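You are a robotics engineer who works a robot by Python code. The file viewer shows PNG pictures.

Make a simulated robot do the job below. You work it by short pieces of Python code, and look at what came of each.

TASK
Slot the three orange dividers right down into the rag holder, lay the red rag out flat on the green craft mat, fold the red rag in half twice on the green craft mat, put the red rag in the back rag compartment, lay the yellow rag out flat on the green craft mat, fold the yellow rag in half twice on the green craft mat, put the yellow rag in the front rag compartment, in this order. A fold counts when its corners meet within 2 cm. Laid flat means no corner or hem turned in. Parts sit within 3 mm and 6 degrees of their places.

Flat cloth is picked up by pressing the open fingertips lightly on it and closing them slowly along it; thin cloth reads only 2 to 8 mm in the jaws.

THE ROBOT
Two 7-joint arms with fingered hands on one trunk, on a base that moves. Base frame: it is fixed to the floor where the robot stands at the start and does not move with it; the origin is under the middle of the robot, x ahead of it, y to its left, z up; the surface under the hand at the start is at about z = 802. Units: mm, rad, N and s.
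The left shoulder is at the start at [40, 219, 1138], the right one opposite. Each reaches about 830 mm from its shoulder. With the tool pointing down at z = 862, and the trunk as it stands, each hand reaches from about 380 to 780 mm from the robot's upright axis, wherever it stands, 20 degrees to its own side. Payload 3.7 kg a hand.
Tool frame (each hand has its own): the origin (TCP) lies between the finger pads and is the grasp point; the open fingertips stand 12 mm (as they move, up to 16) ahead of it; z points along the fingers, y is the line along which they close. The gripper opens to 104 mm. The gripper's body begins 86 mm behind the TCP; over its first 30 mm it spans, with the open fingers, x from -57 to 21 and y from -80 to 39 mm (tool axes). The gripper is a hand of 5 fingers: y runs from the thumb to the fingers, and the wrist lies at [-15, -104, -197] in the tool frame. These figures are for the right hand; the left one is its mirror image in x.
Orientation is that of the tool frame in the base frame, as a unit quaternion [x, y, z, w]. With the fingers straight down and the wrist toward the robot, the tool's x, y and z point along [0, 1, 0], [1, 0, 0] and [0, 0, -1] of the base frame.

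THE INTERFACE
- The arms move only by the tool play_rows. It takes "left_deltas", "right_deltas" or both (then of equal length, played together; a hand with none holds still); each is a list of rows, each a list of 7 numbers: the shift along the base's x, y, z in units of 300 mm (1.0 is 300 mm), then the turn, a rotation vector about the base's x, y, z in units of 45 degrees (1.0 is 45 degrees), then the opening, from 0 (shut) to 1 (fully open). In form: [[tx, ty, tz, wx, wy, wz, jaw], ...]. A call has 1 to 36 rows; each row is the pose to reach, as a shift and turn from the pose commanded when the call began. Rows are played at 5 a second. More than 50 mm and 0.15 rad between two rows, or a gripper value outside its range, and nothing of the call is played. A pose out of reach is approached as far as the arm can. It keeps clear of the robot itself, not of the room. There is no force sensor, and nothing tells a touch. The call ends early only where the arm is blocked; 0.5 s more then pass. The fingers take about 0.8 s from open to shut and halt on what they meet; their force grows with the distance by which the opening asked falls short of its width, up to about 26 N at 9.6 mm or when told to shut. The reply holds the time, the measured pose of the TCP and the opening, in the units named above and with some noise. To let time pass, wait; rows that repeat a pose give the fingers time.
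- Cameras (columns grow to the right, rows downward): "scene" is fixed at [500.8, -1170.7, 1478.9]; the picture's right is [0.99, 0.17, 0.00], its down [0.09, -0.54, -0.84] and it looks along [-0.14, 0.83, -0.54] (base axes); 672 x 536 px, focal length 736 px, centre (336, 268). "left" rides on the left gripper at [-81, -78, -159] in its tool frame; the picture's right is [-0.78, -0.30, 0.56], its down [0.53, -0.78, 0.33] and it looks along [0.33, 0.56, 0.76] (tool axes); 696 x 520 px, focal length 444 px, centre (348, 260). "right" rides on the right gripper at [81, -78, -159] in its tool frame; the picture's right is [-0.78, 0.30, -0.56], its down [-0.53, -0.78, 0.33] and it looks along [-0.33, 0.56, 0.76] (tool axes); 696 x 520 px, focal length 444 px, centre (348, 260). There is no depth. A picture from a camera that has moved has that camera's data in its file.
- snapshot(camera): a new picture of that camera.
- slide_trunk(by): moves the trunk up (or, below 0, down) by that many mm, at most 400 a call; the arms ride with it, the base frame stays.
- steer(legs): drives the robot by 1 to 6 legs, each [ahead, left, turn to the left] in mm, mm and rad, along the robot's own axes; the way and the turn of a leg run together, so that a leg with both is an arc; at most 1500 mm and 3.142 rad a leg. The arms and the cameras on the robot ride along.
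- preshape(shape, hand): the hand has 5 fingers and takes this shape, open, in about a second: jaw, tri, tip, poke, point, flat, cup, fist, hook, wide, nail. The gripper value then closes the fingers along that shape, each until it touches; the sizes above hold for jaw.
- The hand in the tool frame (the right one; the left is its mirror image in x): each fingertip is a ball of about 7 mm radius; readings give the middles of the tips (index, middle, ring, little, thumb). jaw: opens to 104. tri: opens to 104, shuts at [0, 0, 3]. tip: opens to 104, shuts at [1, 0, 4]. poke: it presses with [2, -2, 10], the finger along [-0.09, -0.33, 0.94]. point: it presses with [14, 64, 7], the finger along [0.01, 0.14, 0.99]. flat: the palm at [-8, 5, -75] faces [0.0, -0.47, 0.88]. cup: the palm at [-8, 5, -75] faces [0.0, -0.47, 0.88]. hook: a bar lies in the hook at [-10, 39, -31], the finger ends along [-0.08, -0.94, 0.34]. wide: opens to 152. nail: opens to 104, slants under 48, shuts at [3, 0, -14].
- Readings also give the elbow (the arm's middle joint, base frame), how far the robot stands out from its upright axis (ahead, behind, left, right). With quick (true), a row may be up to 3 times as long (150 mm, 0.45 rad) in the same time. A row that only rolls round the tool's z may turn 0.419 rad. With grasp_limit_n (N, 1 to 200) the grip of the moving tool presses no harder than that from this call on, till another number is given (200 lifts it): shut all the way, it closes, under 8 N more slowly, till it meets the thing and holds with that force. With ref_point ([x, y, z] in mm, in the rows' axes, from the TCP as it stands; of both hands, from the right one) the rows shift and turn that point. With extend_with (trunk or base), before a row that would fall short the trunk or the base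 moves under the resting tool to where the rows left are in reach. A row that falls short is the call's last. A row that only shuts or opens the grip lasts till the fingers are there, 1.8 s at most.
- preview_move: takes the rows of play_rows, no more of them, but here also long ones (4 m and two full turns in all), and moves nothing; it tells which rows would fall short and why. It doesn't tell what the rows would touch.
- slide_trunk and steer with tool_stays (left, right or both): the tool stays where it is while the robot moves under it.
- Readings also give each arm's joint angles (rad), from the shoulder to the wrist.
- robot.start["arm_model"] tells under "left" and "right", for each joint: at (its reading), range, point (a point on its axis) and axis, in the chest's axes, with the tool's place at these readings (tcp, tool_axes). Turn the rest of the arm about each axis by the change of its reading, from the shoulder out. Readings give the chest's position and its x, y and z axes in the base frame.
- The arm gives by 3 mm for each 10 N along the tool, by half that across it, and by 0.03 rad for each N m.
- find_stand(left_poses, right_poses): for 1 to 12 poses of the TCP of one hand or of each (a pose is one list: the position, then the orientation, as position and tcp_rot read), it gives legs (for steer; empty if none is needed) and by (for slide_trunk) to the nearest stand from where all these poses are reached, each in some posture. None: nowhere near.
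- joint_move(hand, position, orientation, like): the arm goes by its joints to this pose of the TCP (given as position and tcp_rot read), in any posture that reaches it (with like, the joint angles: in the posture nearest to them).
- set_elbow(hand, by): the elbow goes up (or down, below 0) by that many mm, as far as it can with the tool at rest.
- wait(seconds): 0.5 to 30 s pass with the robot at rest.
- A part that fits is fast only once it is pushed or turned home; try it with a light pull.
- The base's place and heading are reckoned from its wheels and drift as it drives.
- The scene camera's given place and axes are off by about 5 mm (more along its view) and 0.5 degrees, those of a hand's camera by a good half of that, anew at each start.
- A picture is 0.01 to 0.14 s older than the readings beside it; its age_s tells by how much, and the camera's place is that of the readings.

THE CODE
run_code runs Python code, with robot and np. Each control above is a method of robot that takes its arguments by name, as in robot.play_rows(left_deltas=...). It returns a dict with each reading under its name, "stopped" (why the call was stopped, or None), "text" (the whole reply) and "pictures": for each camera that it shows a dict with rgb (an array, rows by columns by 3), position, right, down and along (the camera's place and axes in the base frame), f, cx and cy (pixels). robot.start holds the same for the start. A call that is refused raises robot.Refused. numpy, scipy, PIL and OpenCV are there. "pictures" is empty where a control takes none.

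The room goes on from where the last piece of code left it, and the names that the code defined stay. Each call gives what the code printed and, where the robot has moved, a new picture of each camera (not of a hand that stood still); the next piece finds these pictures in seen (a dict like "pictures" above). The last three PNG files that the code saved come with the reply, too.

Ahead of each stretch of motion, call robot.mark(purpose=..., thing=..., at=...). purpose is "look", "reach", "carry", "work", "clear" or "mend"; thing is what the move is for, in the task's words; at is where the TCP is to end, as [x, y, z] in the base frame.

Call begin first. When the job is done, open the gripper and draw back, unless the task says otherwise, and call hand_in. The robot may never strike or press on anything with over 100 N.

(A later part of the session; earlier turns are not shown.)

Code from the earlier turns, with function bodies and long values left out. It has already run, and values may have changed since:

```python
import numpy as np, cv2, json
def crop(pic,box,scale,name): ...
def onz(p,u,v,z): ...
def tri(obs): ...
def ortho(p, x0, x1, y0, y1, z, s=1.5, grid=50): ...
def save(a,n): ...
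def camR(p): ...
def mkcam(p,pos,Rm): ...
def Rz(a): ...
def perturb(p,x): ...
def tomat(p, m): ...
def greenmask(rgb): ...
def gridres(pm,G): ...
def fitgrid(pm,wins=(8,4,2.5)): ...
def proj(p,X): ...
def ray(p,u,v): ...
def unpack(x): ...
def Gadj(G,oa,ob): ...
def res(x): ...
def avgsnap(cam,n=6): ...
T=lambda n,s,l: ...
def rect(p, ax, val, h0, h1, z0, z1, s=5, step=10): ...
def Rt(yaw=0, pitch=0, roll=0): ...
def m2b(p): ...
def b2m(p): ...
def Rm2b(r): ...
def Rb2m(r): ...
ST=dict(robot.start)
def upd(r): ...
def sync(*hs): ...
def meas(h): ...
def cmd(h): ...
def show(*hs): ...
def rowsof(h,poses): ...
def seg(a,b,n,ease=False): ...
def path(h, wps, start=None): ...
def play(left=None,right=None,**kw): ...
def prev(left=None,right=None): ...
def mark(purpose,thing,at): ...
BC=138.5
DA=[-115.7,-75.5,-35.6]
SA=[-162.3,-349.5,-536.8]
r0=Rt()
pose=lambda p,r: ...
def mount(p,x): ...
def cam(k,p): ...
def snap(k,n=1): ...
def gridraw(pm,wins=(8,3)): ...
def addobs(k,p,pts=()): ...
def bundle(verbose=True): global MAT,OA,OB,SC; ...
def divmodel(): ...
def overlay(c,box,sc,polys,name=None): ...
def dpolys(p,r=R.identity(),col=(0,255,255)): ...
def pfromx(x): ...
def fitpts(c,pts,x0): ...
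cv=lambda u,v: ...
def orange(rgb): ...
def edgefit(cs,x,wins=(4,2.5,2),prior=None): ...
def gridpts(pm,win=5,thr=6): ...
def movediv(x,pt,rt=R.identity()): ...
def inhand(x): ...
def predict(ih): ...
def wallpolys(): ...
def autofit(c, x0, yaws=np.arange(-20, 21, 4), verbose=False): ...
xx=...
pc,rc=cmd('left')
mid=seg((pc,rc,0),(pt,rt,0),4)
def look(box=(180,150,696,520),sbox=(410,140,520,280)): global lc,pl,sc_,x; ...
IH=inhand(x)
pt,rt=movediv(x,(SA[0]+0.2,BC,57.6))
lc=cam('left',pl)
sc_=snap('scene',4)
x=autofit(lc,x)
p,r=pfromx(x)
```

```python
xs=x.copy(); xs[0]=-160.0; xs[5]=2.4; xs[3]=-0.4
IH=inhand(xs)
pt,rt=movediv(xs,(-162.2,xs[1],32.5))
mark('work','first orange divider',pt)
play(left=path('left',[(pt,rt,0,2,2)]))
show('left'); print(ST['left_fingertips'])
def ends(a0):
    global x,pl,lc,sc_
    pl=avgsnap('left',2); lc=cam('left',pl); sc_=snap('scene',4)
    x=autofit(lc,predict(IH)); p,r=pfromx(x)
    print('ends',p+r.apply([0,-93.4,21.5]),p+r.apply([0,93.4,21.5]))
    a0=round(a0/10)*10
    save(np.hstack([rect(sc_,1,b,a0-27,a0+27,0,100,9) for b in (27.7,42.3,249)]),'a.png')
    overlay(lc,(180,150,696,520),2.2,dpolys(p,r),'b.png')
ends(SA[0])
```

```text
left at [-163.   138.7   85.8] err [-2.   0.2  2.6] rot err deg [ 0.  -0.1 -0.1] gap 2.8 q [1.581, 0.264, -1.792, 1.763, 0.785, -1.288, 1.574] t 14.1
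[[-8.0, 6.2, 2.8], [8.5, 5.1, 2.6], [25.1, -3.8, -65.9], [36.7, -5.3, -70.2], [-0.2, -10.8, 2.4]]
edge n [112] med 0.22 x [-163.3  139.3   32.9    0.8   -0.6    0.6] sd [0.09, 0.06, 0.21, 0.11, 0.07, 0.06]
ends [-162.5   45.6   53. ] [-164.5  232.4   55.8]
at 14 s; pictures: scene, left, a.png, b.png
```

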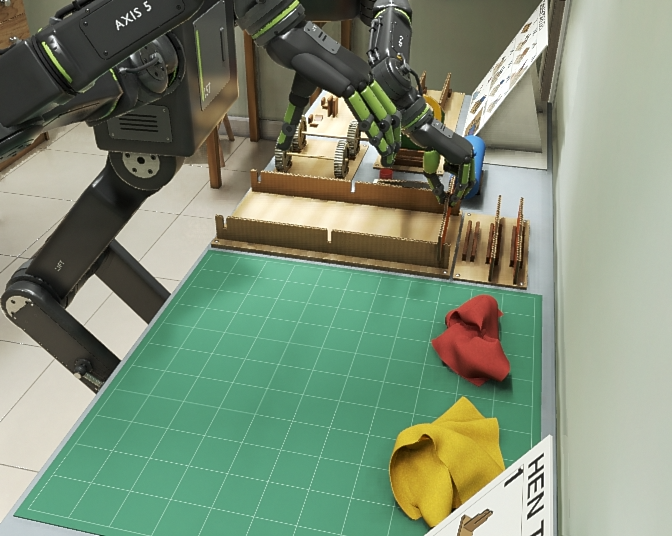

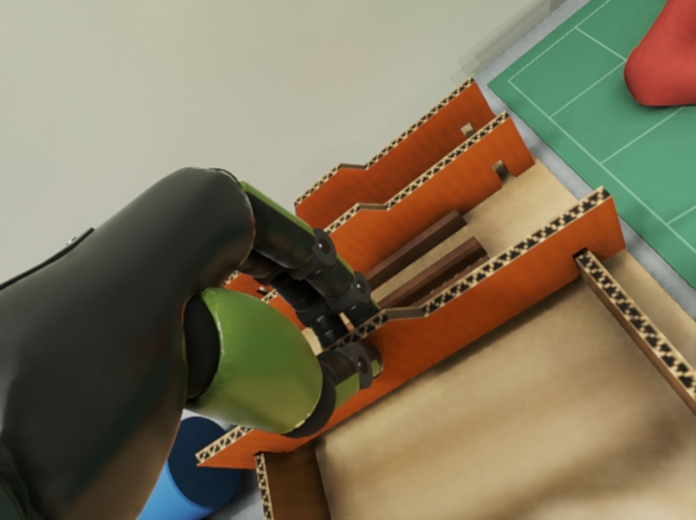

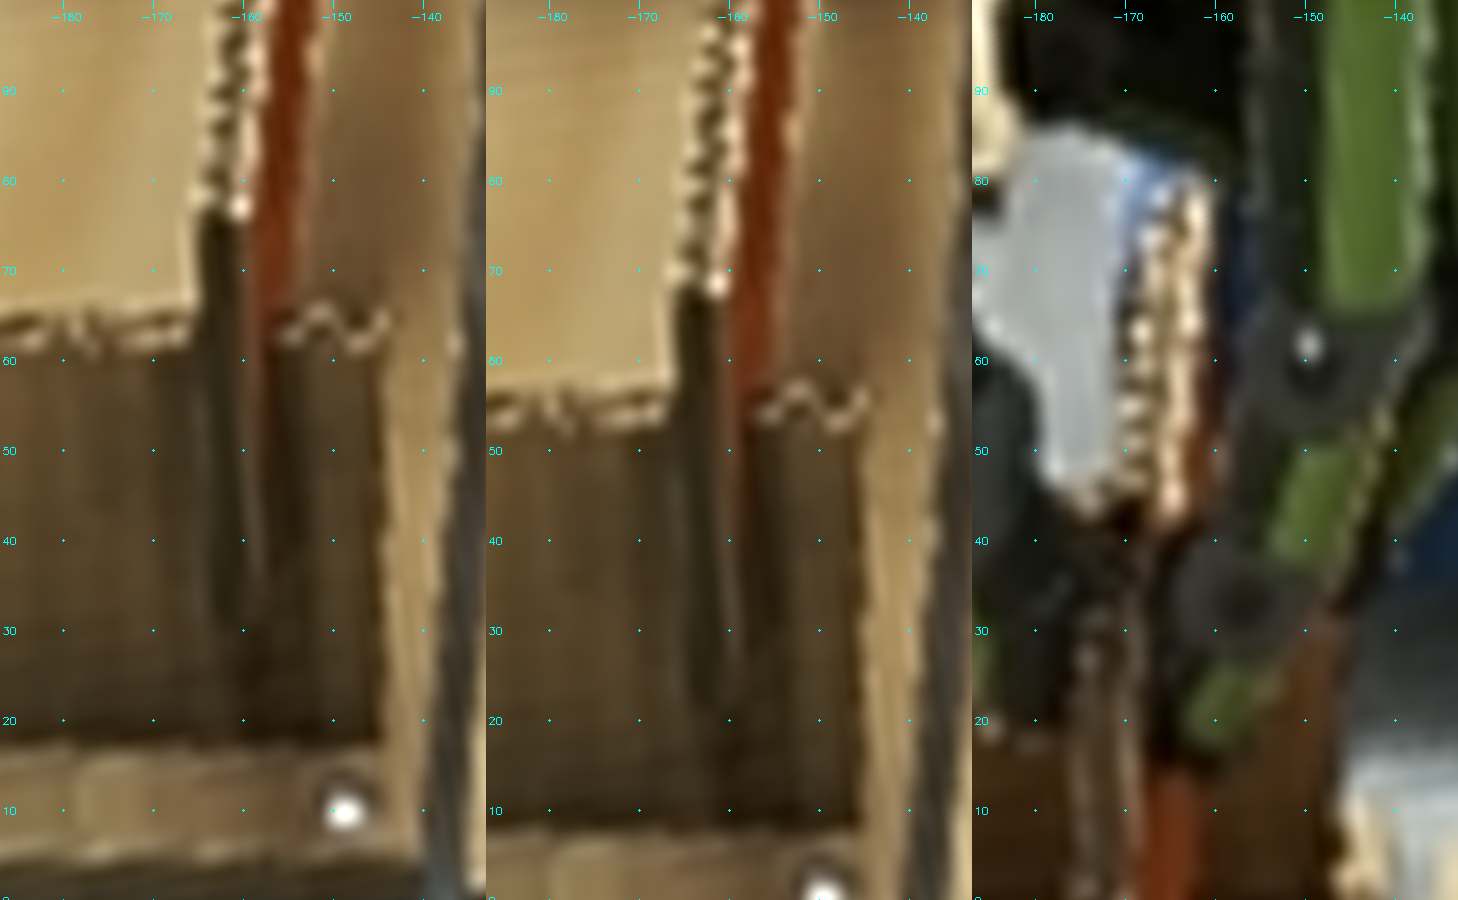

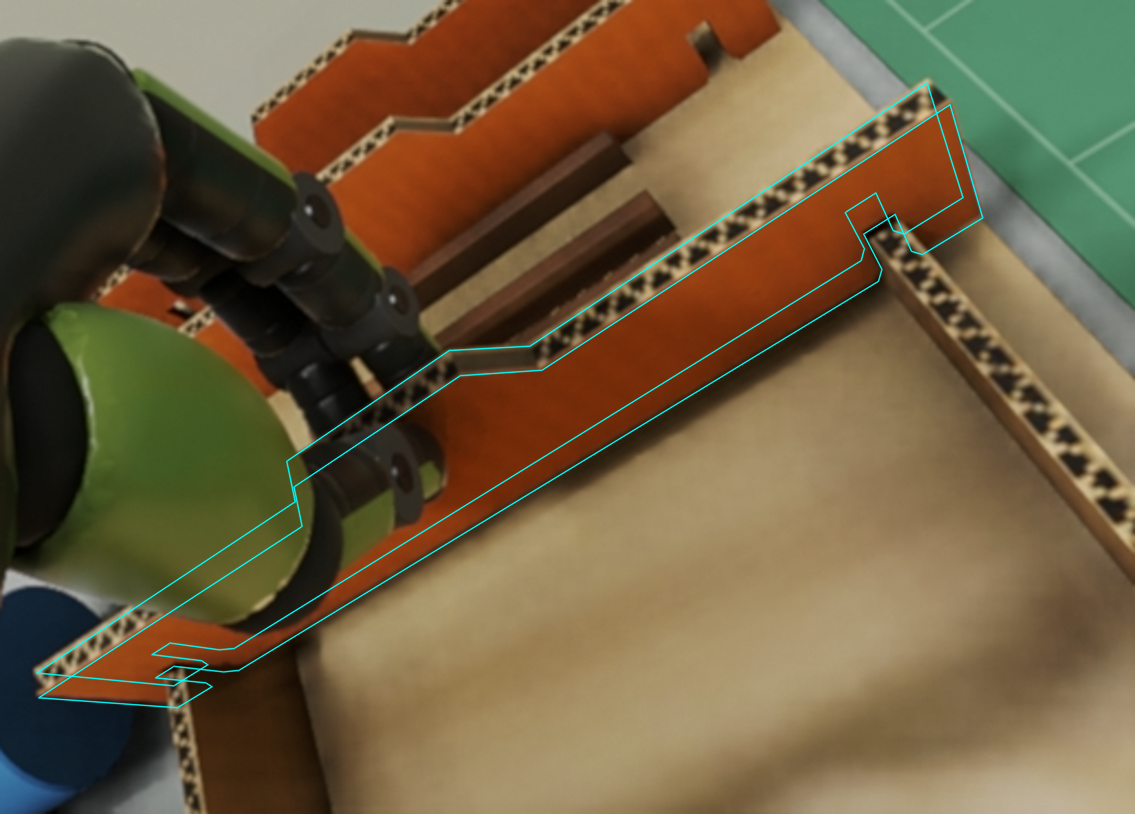

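```python
pc,rc=cmd('left'); IH=inhand(x)
mark('work','first orange divider',pc+[0.5,0,-26])
play(left=path('left',[(pc+[0.5,0,-8],None,0,3),(pc+[0.5,0,-26],None,0,5)]))
show('left'); print(ST['left_fingertips']); ends(SA[0])
```

```text
left at [-161.3  139.6   61.2] err [-0.7  1.2  4. ] rot err deg [ 0.  -0.1 -0.1] gap 2.5 q [1.543, 0.257, -1.831, 1.738, 0.737, -1.251, 1.6] t 15.8
[[-8.0, 6.2, 2.8], [8.5, 5.1, 2.6], [25.1, -3.8, -65.9], [36.7, -5.3, -70.2], [-0.2, -10.8, 2.4]]
edge n [98] med 0.16 x [-163.1  139.2    9.2    0.1   -0.7    0.1] sd [0.12, 0.06, 0.27, 0.13, 0.07, 0.07]
ends [-163.2   45.7   30.6] [-163.5  232.5   30.9]
at 16 s; pictures: scene, left, a.png, b.png
```

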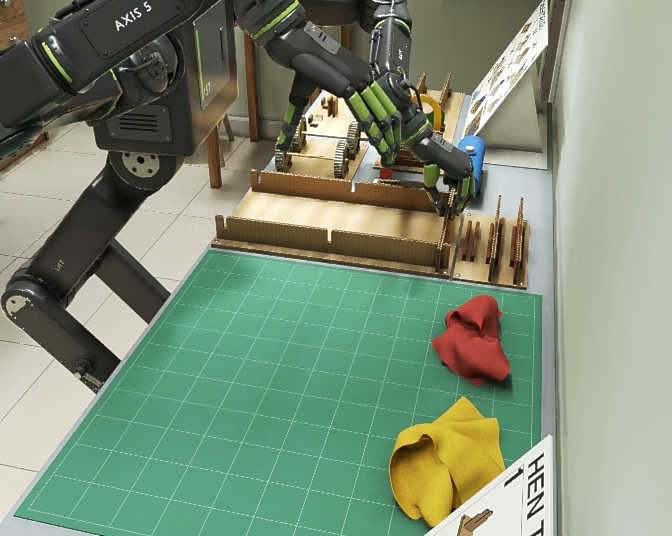

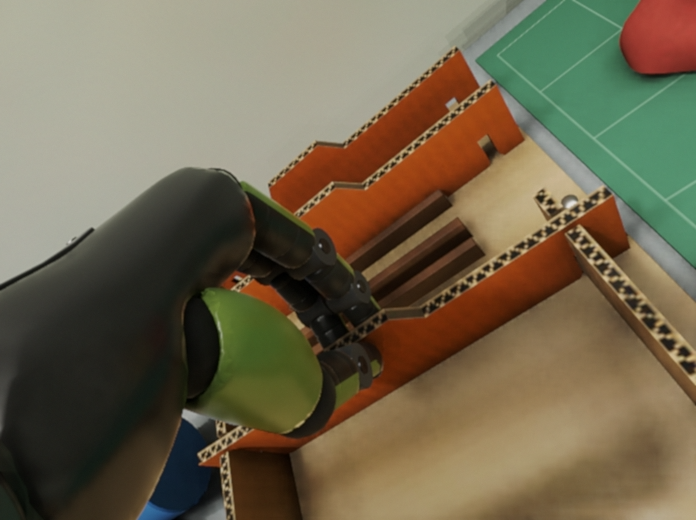

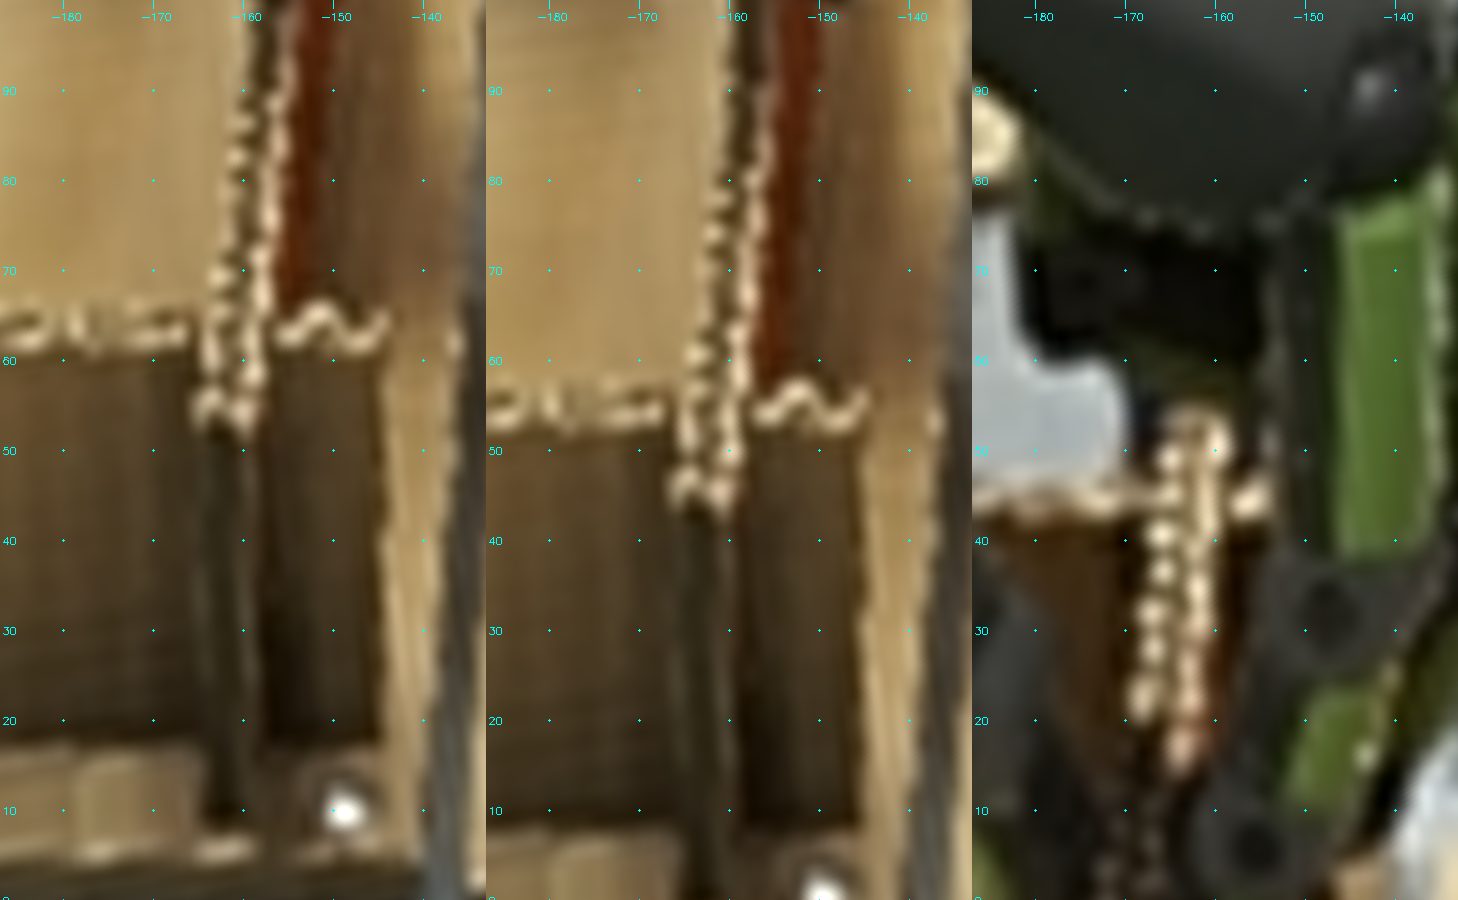

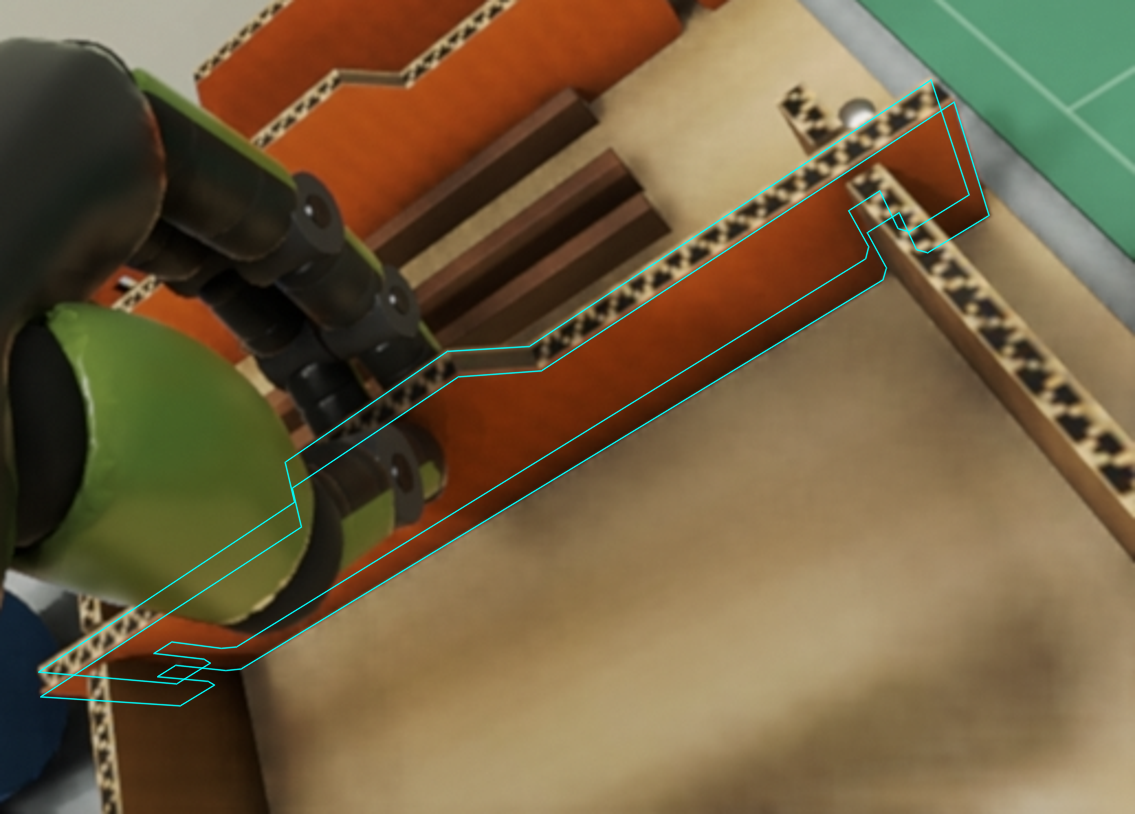

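```python
pc,rc=cmd('left'); IH=inhand(x)
mark('work','first orange divider',pc+[0,0,-4])
play(left=path('left',[(pc+[0,0,-4],None,0,2)]))
show('left'); print(ST['left_fingertips']); ends(SA[0])
```

```text
left at [-161.2  139.5   60.7] err [-0.6  1.1  7.5] rot err deg [-0.2 -0.4 -0.3] gap 2.8 q [1.539, 0.255, -1.831, 1.733, 0.73, -1.25, 1.6] t 16.4
[[-8.0, 6.2, 2.8], [8.9, 5.1, 2.7], [25.1, -3.8, -65.9], [36.7, -5.3, -70.2], [-0.2, -10.8, 2.4]]
edge n [81] med 0.07 x [-163.   138.1   11.2   -0.3   -1.2   -0.1] sd [0.59, 0.88, 1.33, 0.39, 0.24, 0.2]
ends [-163.7   44.8   33.2] [-163.2  231.6   32.3]
at 16 s; pictures: scene, a.png, b.png
```

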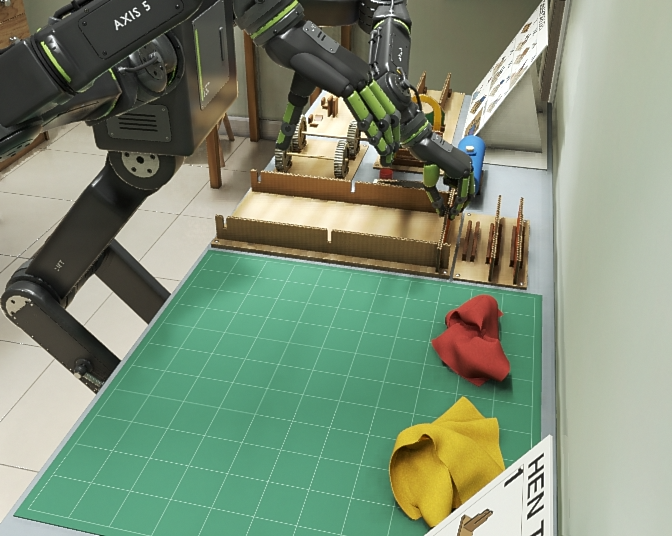

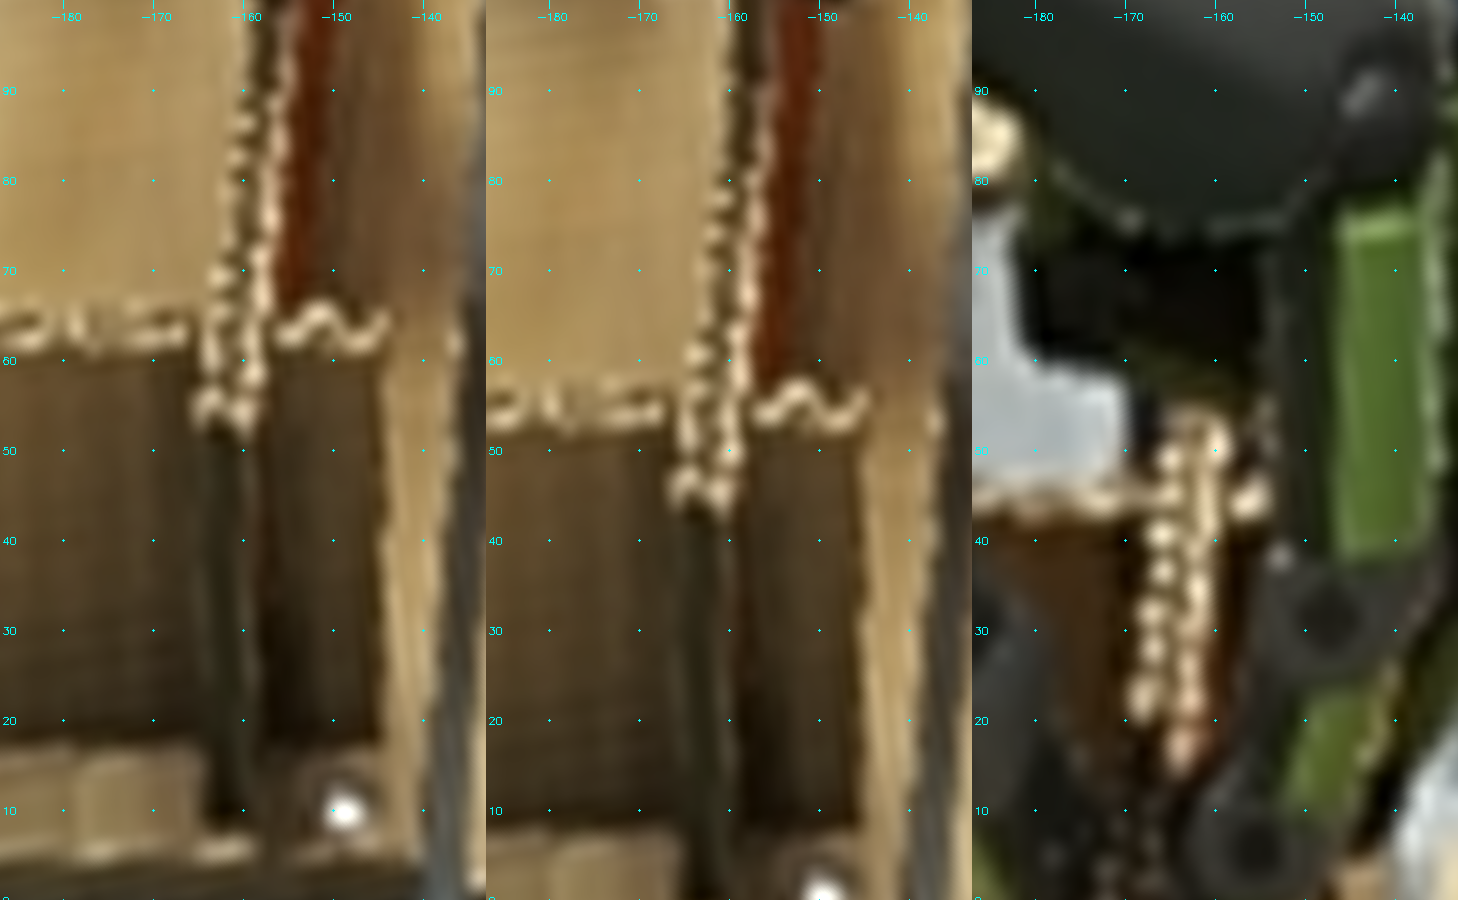

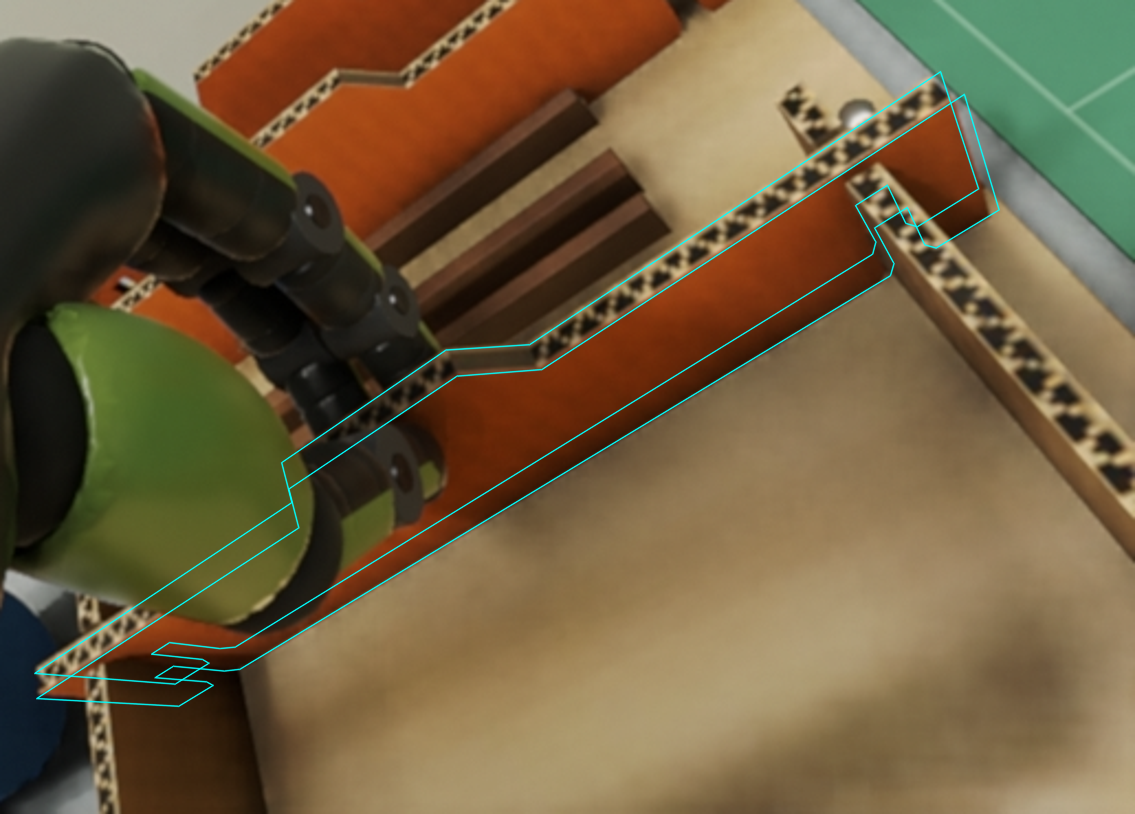

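```python
pc,rc=cmd('left')
mark('work','first orange divider',pc+[0,0,11])
play(left=path('left',[(pc+[0,0,11],None,0,4)]))
show('left'); sc_=snap('scene',4)
save(np.hstack([rect(sc_,1,b,-187,-133,0,100,7) for b in (27.7,249)]),'a.png')
```

```text
left at [-160.9  138.7   67.3] err [-0.4  0.3  3.1] rot err deg [-0.  -0.  -0.2] gap 2.6 q [1.55, 0.258, -1.819, 1.742, 0.749, -1.26, 1.588] t 17.6
at 18 s; pictures: scene, left, a.png
```

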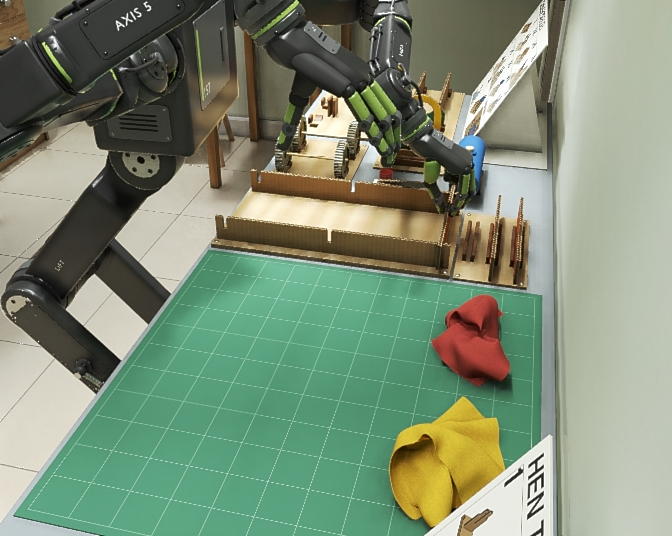

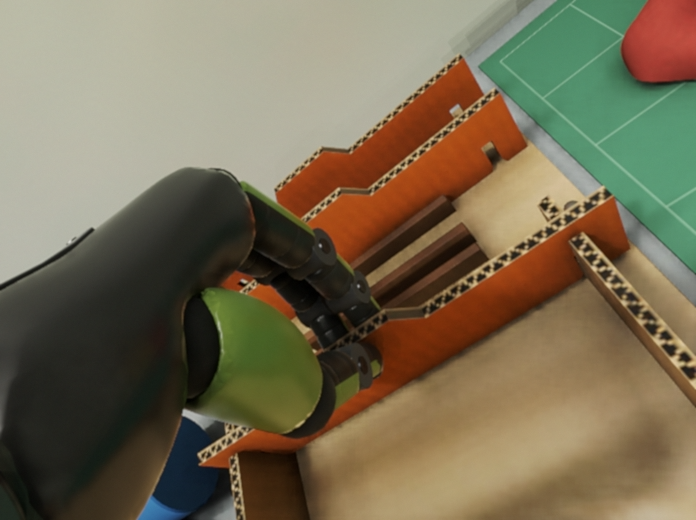

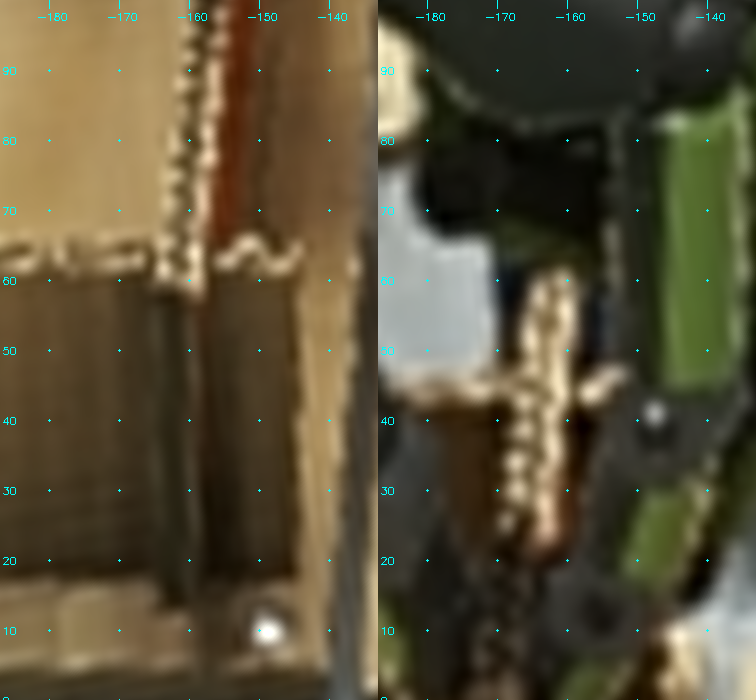

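```python
pc,rc=cmd('left')
mark('work','first orange divider',pc+[0,0,-12])
play(left=path('left',[(pc+[0,0,-12],None,0,4)])); show('left')
pc,rc=cmd('left')
mark('clear','first orange divider',pc+[0,0,35])
play(left=path('left',[(pc+[0,0,3],None,0.24,10),(pc+[0,0,35],None,0.24,18)]))
sync('left')
mark('reach','second orange divider',(DA[1]+2,BC,56))
play(left=path('left',[((DA[1]-10,BC+0.5,92),r0,0.19,30),((DA[1]+2,BC+0.5,80),r0,0.19,15)]))
show('left'); print(ST['left_fingertips'])
sc_=snap('scene',4); lc=snap('left',2)
save(np.hstack([rect(sc_,1,b,-187,-133,0,100,7) for b in (27.7,249)]+[rect(sc_,1,138.5,-120,-20,0,100,7)]),'a.png')
```

```text
left at [-160.5  138.9   60. ] err [0.  0.5 7.8] rot err deg [-0.3 -0.4 -0.5] gap 2.5 q [1.531, 0.258, -1.824, 1.735, 0.723, -1.253, 1.597] t 18.5
left at [-73.9 140.3  81.1] err [-0.4  1.3  1.1] rot err deg [-0. -0.  0.] gap 20.9 q [1.55, 0.141, -1.749, 1.283, 0.979, -1.127, 1.269] t 21.1
[[-7.9, 17.4, 4.8], [9.0, 16.8, 4.2], [25.4, -6.9, -56.4], [35.8, -8.1, -62.1], [-0.1, -17.7, 3.0]]
at 21 s; pictures: scene, left, a.png
```

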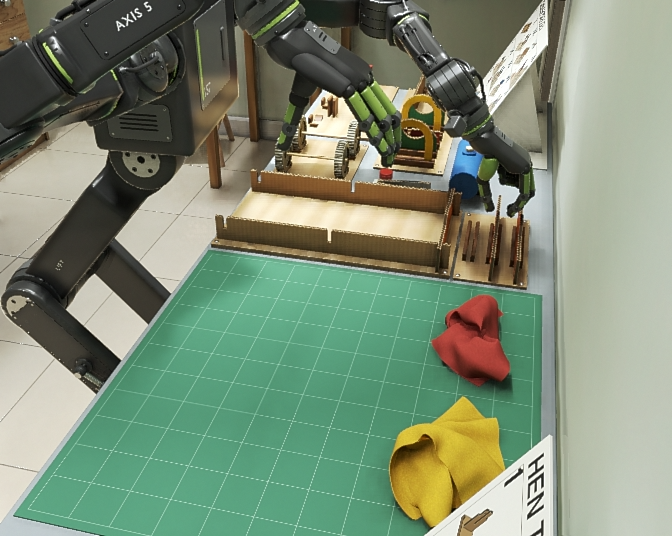

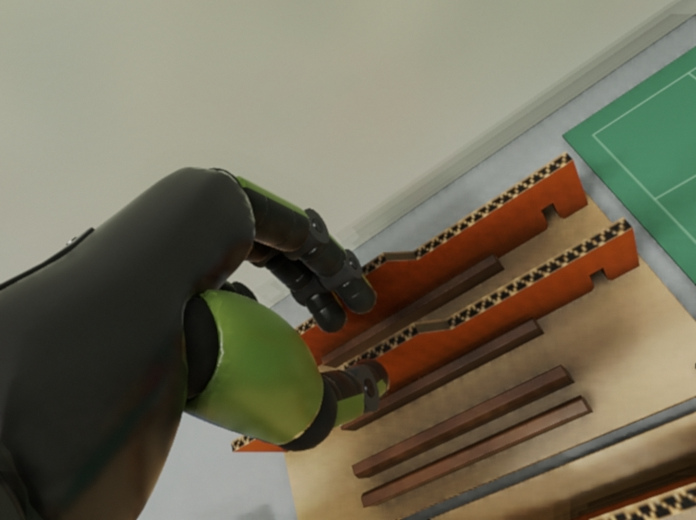

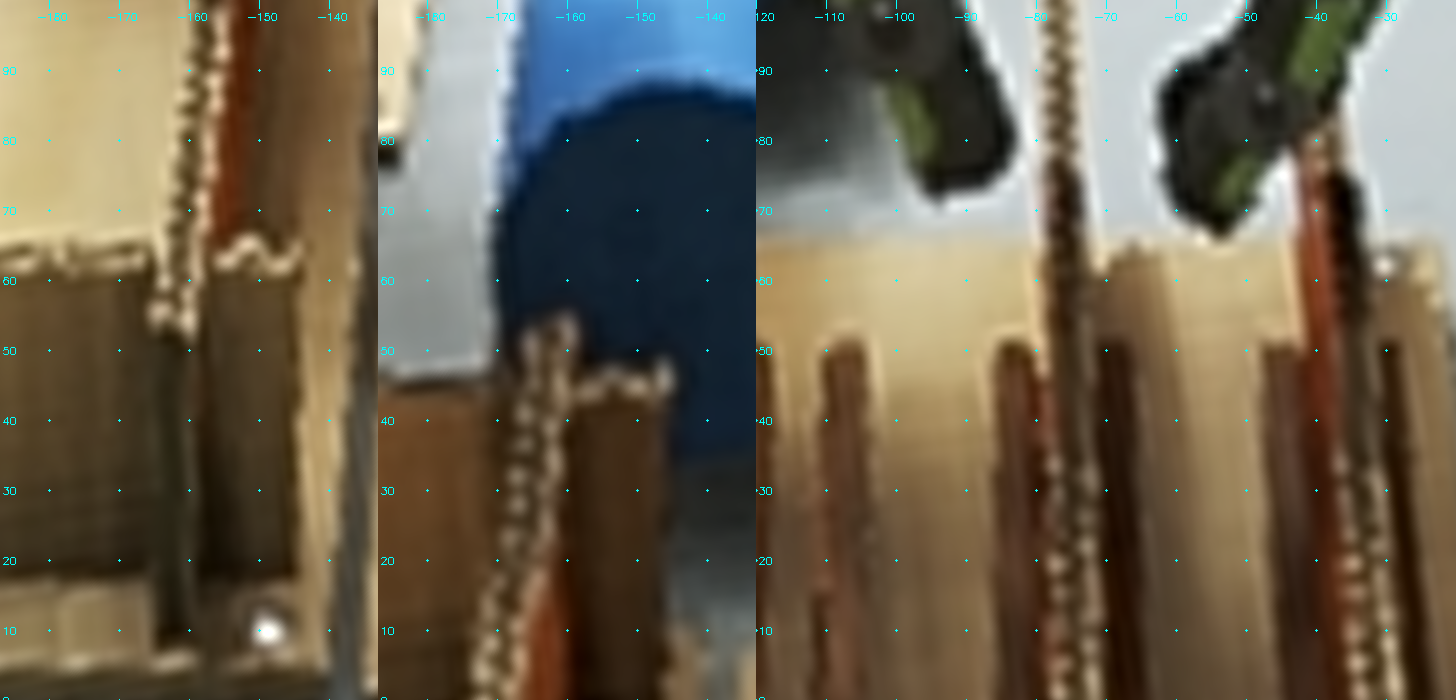

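```python
play(left=path('left',[((DA[1]+2,BC-1,55.5),r0,0.19,12)]))
play(left=path('left',[(None,None,0.0)]),grasp_limit_n=14)
show('left'); print(ST['left_fingertips'])
mark('carry','second orange divider',(SA[1],BC,115))
r1=Rt(0,4.5,0)
print(prev(left=[((SA[1]+2,BC-1,z),r1,0) for z in (120,55)])[:200])
play(left=path('left',[((DA[1]+2,BC-1,80),r0,0,12),((DA[1],BC-1,125),r0,0,25),((DA[1]-30,BC-1,140),r0,0,35),((SA[0]-50,BC-1,138),r0,0,40),((SA[1]+25,BC-1,122),r0,0,40),((SA[1]+2,BC-1,117),r0,0,12)]))
show('left'); print(ST['left_fingertips'])
WLIM=-400
look(sbox=(290,130,400,270))
```

```text
left at [-75.1 139.7  54.6] err [-1.6  2.2 -0.9] rot err deg [0. 0. 0.] gap 1.6 q [1.503, 0.131, -1.765, 1.262, 0.935, -1.1, 1.29] t 23.4
[[-8.7, 7.3, 4.1], [9.3, 6.7, 4.0], [25.4, -6.9, -56.4], [35.8, -8.1, -62.1], [-0.2, -11.0, 2.8]]
every row is in reach
left fingertips at the last pose, as now bent (base frame): [[332.0, -25.0, 854.0], [334.0, -7.0, 854.0], [316.0, 10.0, 913.0], [315.0, 21.0, 919.0], [315.0, -15.0, 854.0]]
left at [-347.1  141.1  118.1] err [0.4 3.6 1.1] rot err deg [-0.1 -0.1  0. ] gap 2.1 q [1.653, 0.218, -1.742, 2.334, 0.949, -1.709, 2.053] t 26.7
[[-8.7, 7.3, 4.1], [8.4, 7.5, 3.2], [25.6, -5.1, -64.6], [36.5, -6.4, -70.6], [-0.6, -9.0, 2.7]]
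pred [-353.2  140.    66.4   -0.4    4.     2.8]
edge n [108] med 0.22 x [-349.6  139.2   66.7   -1.3    2.4   -0.1] sd [0.08, 0.05, 0.23, 0.11, 0.07, 0.05]
at 27 s; pictures: scene, left, a.png, b.png
```

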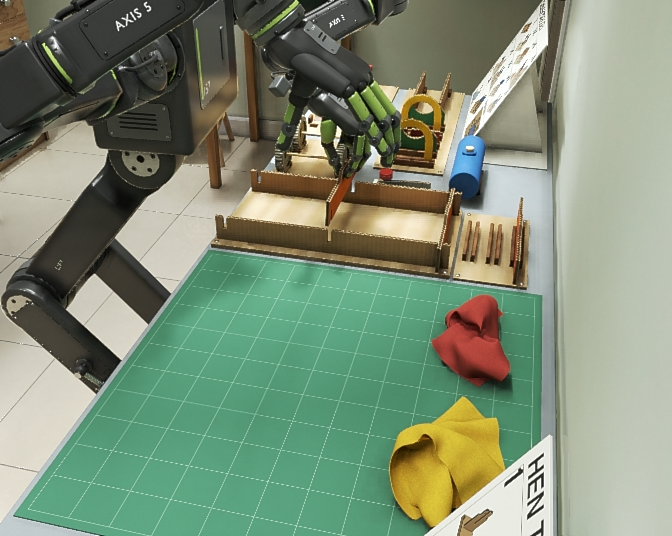

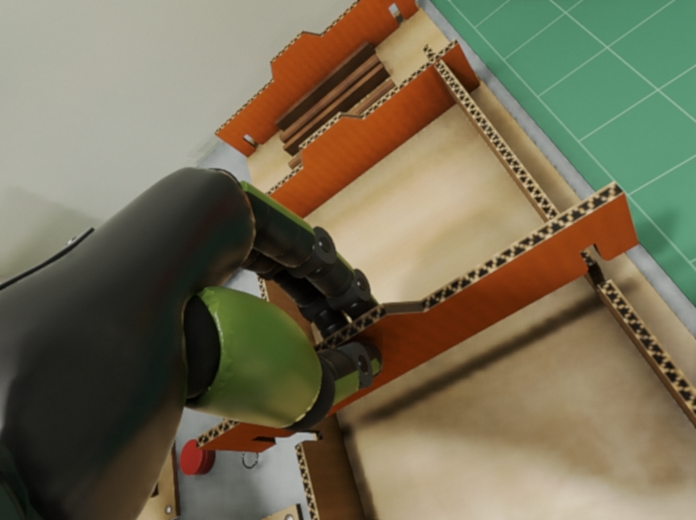

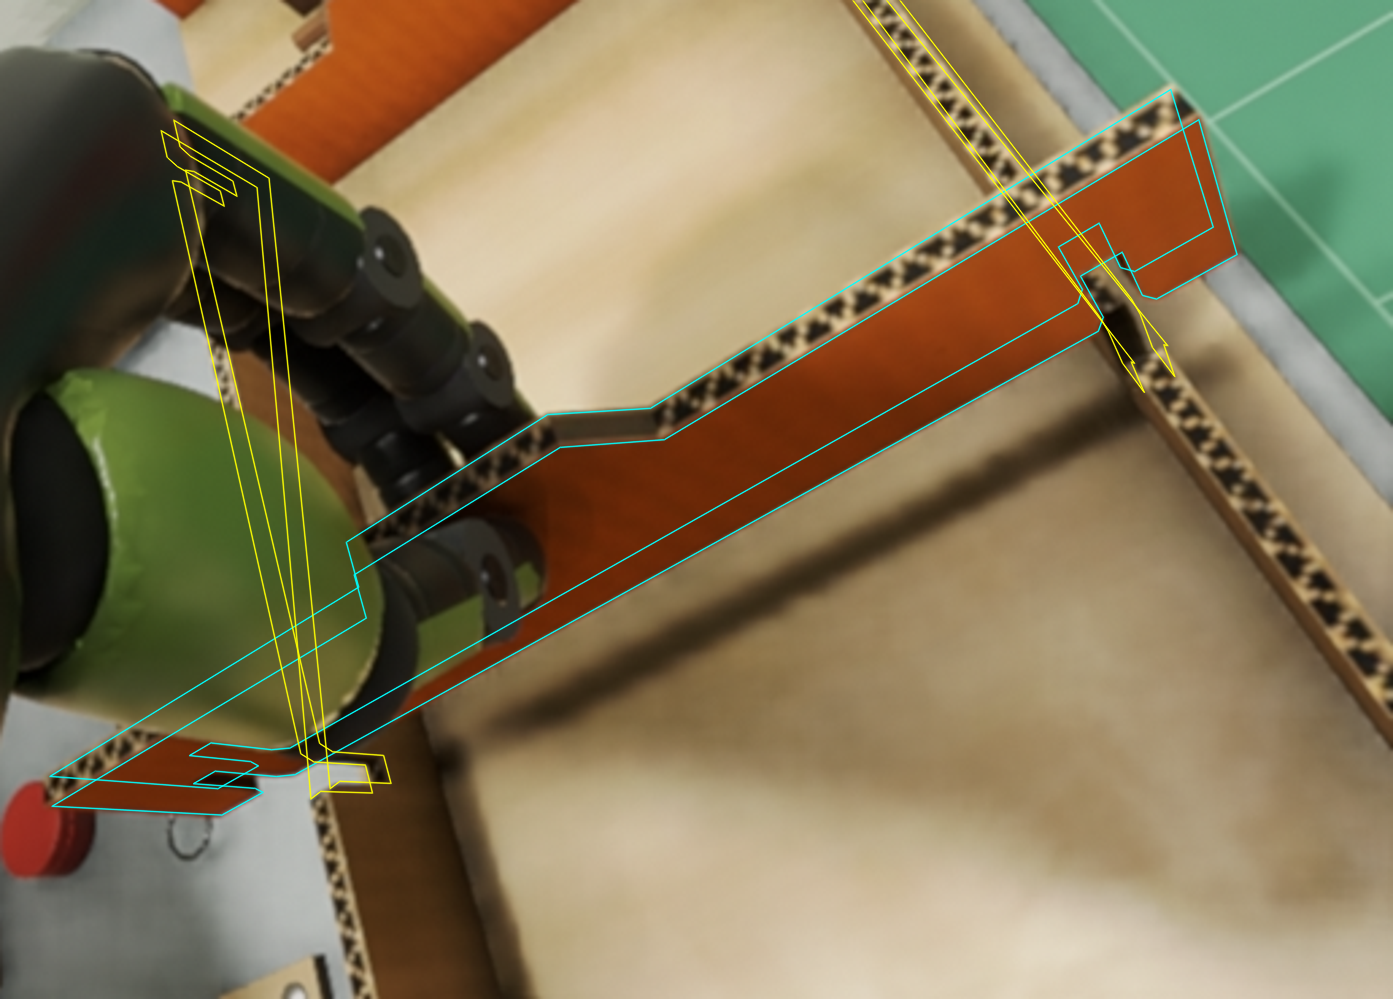

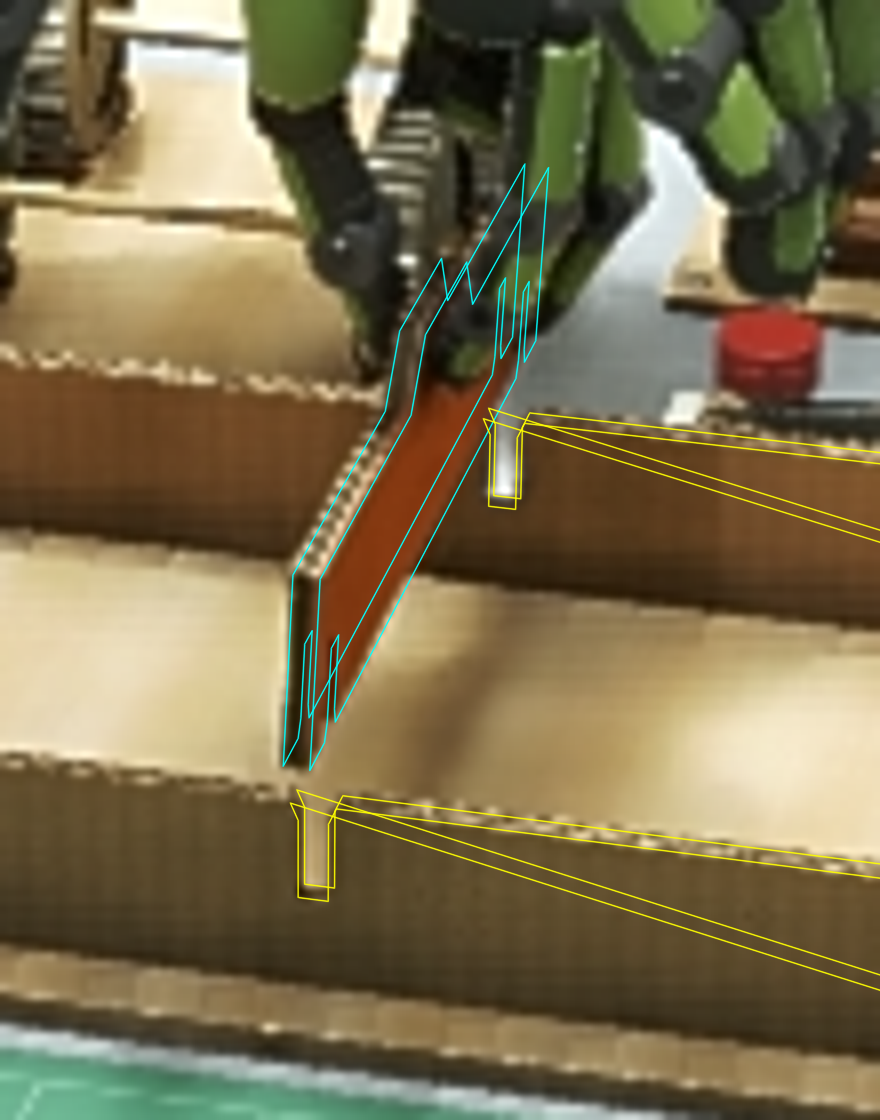

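```python
IH=inhand(x)
pt,rt=movediv(x,(SA[1]-0.4,139.3,58))
mark('work','second orange divider',pt+[0,0,-50])
play(left=path('left',[(pt,rt,0,5),(pt+[0,0,-9],rt,0,4),(pt+[0,0,-23],rt,0,7)]))
show('left'); ends(SA[1])
```

```text
left at [-350.4  138.8   84.2] err [-0.5  2.4 -1.1] rot err deg [0.1 0.2 0. ] gap 2.5 q [1.621, 0.152, -1.841, 2.318, 0.855, -1.728, 2.119] t 28.6
edge n [105] med 0.21 x [-352.2  139.1   34.2    2.9    0.5    1.1] sd [0.08, 0.05, 0.22, 0.12, 0.07, 0.06]
ends [-350.3   44.7   50.9] [-353.7  231.3   60.4]
at 29 s; pictures: scene, left, a.png, b.png
```

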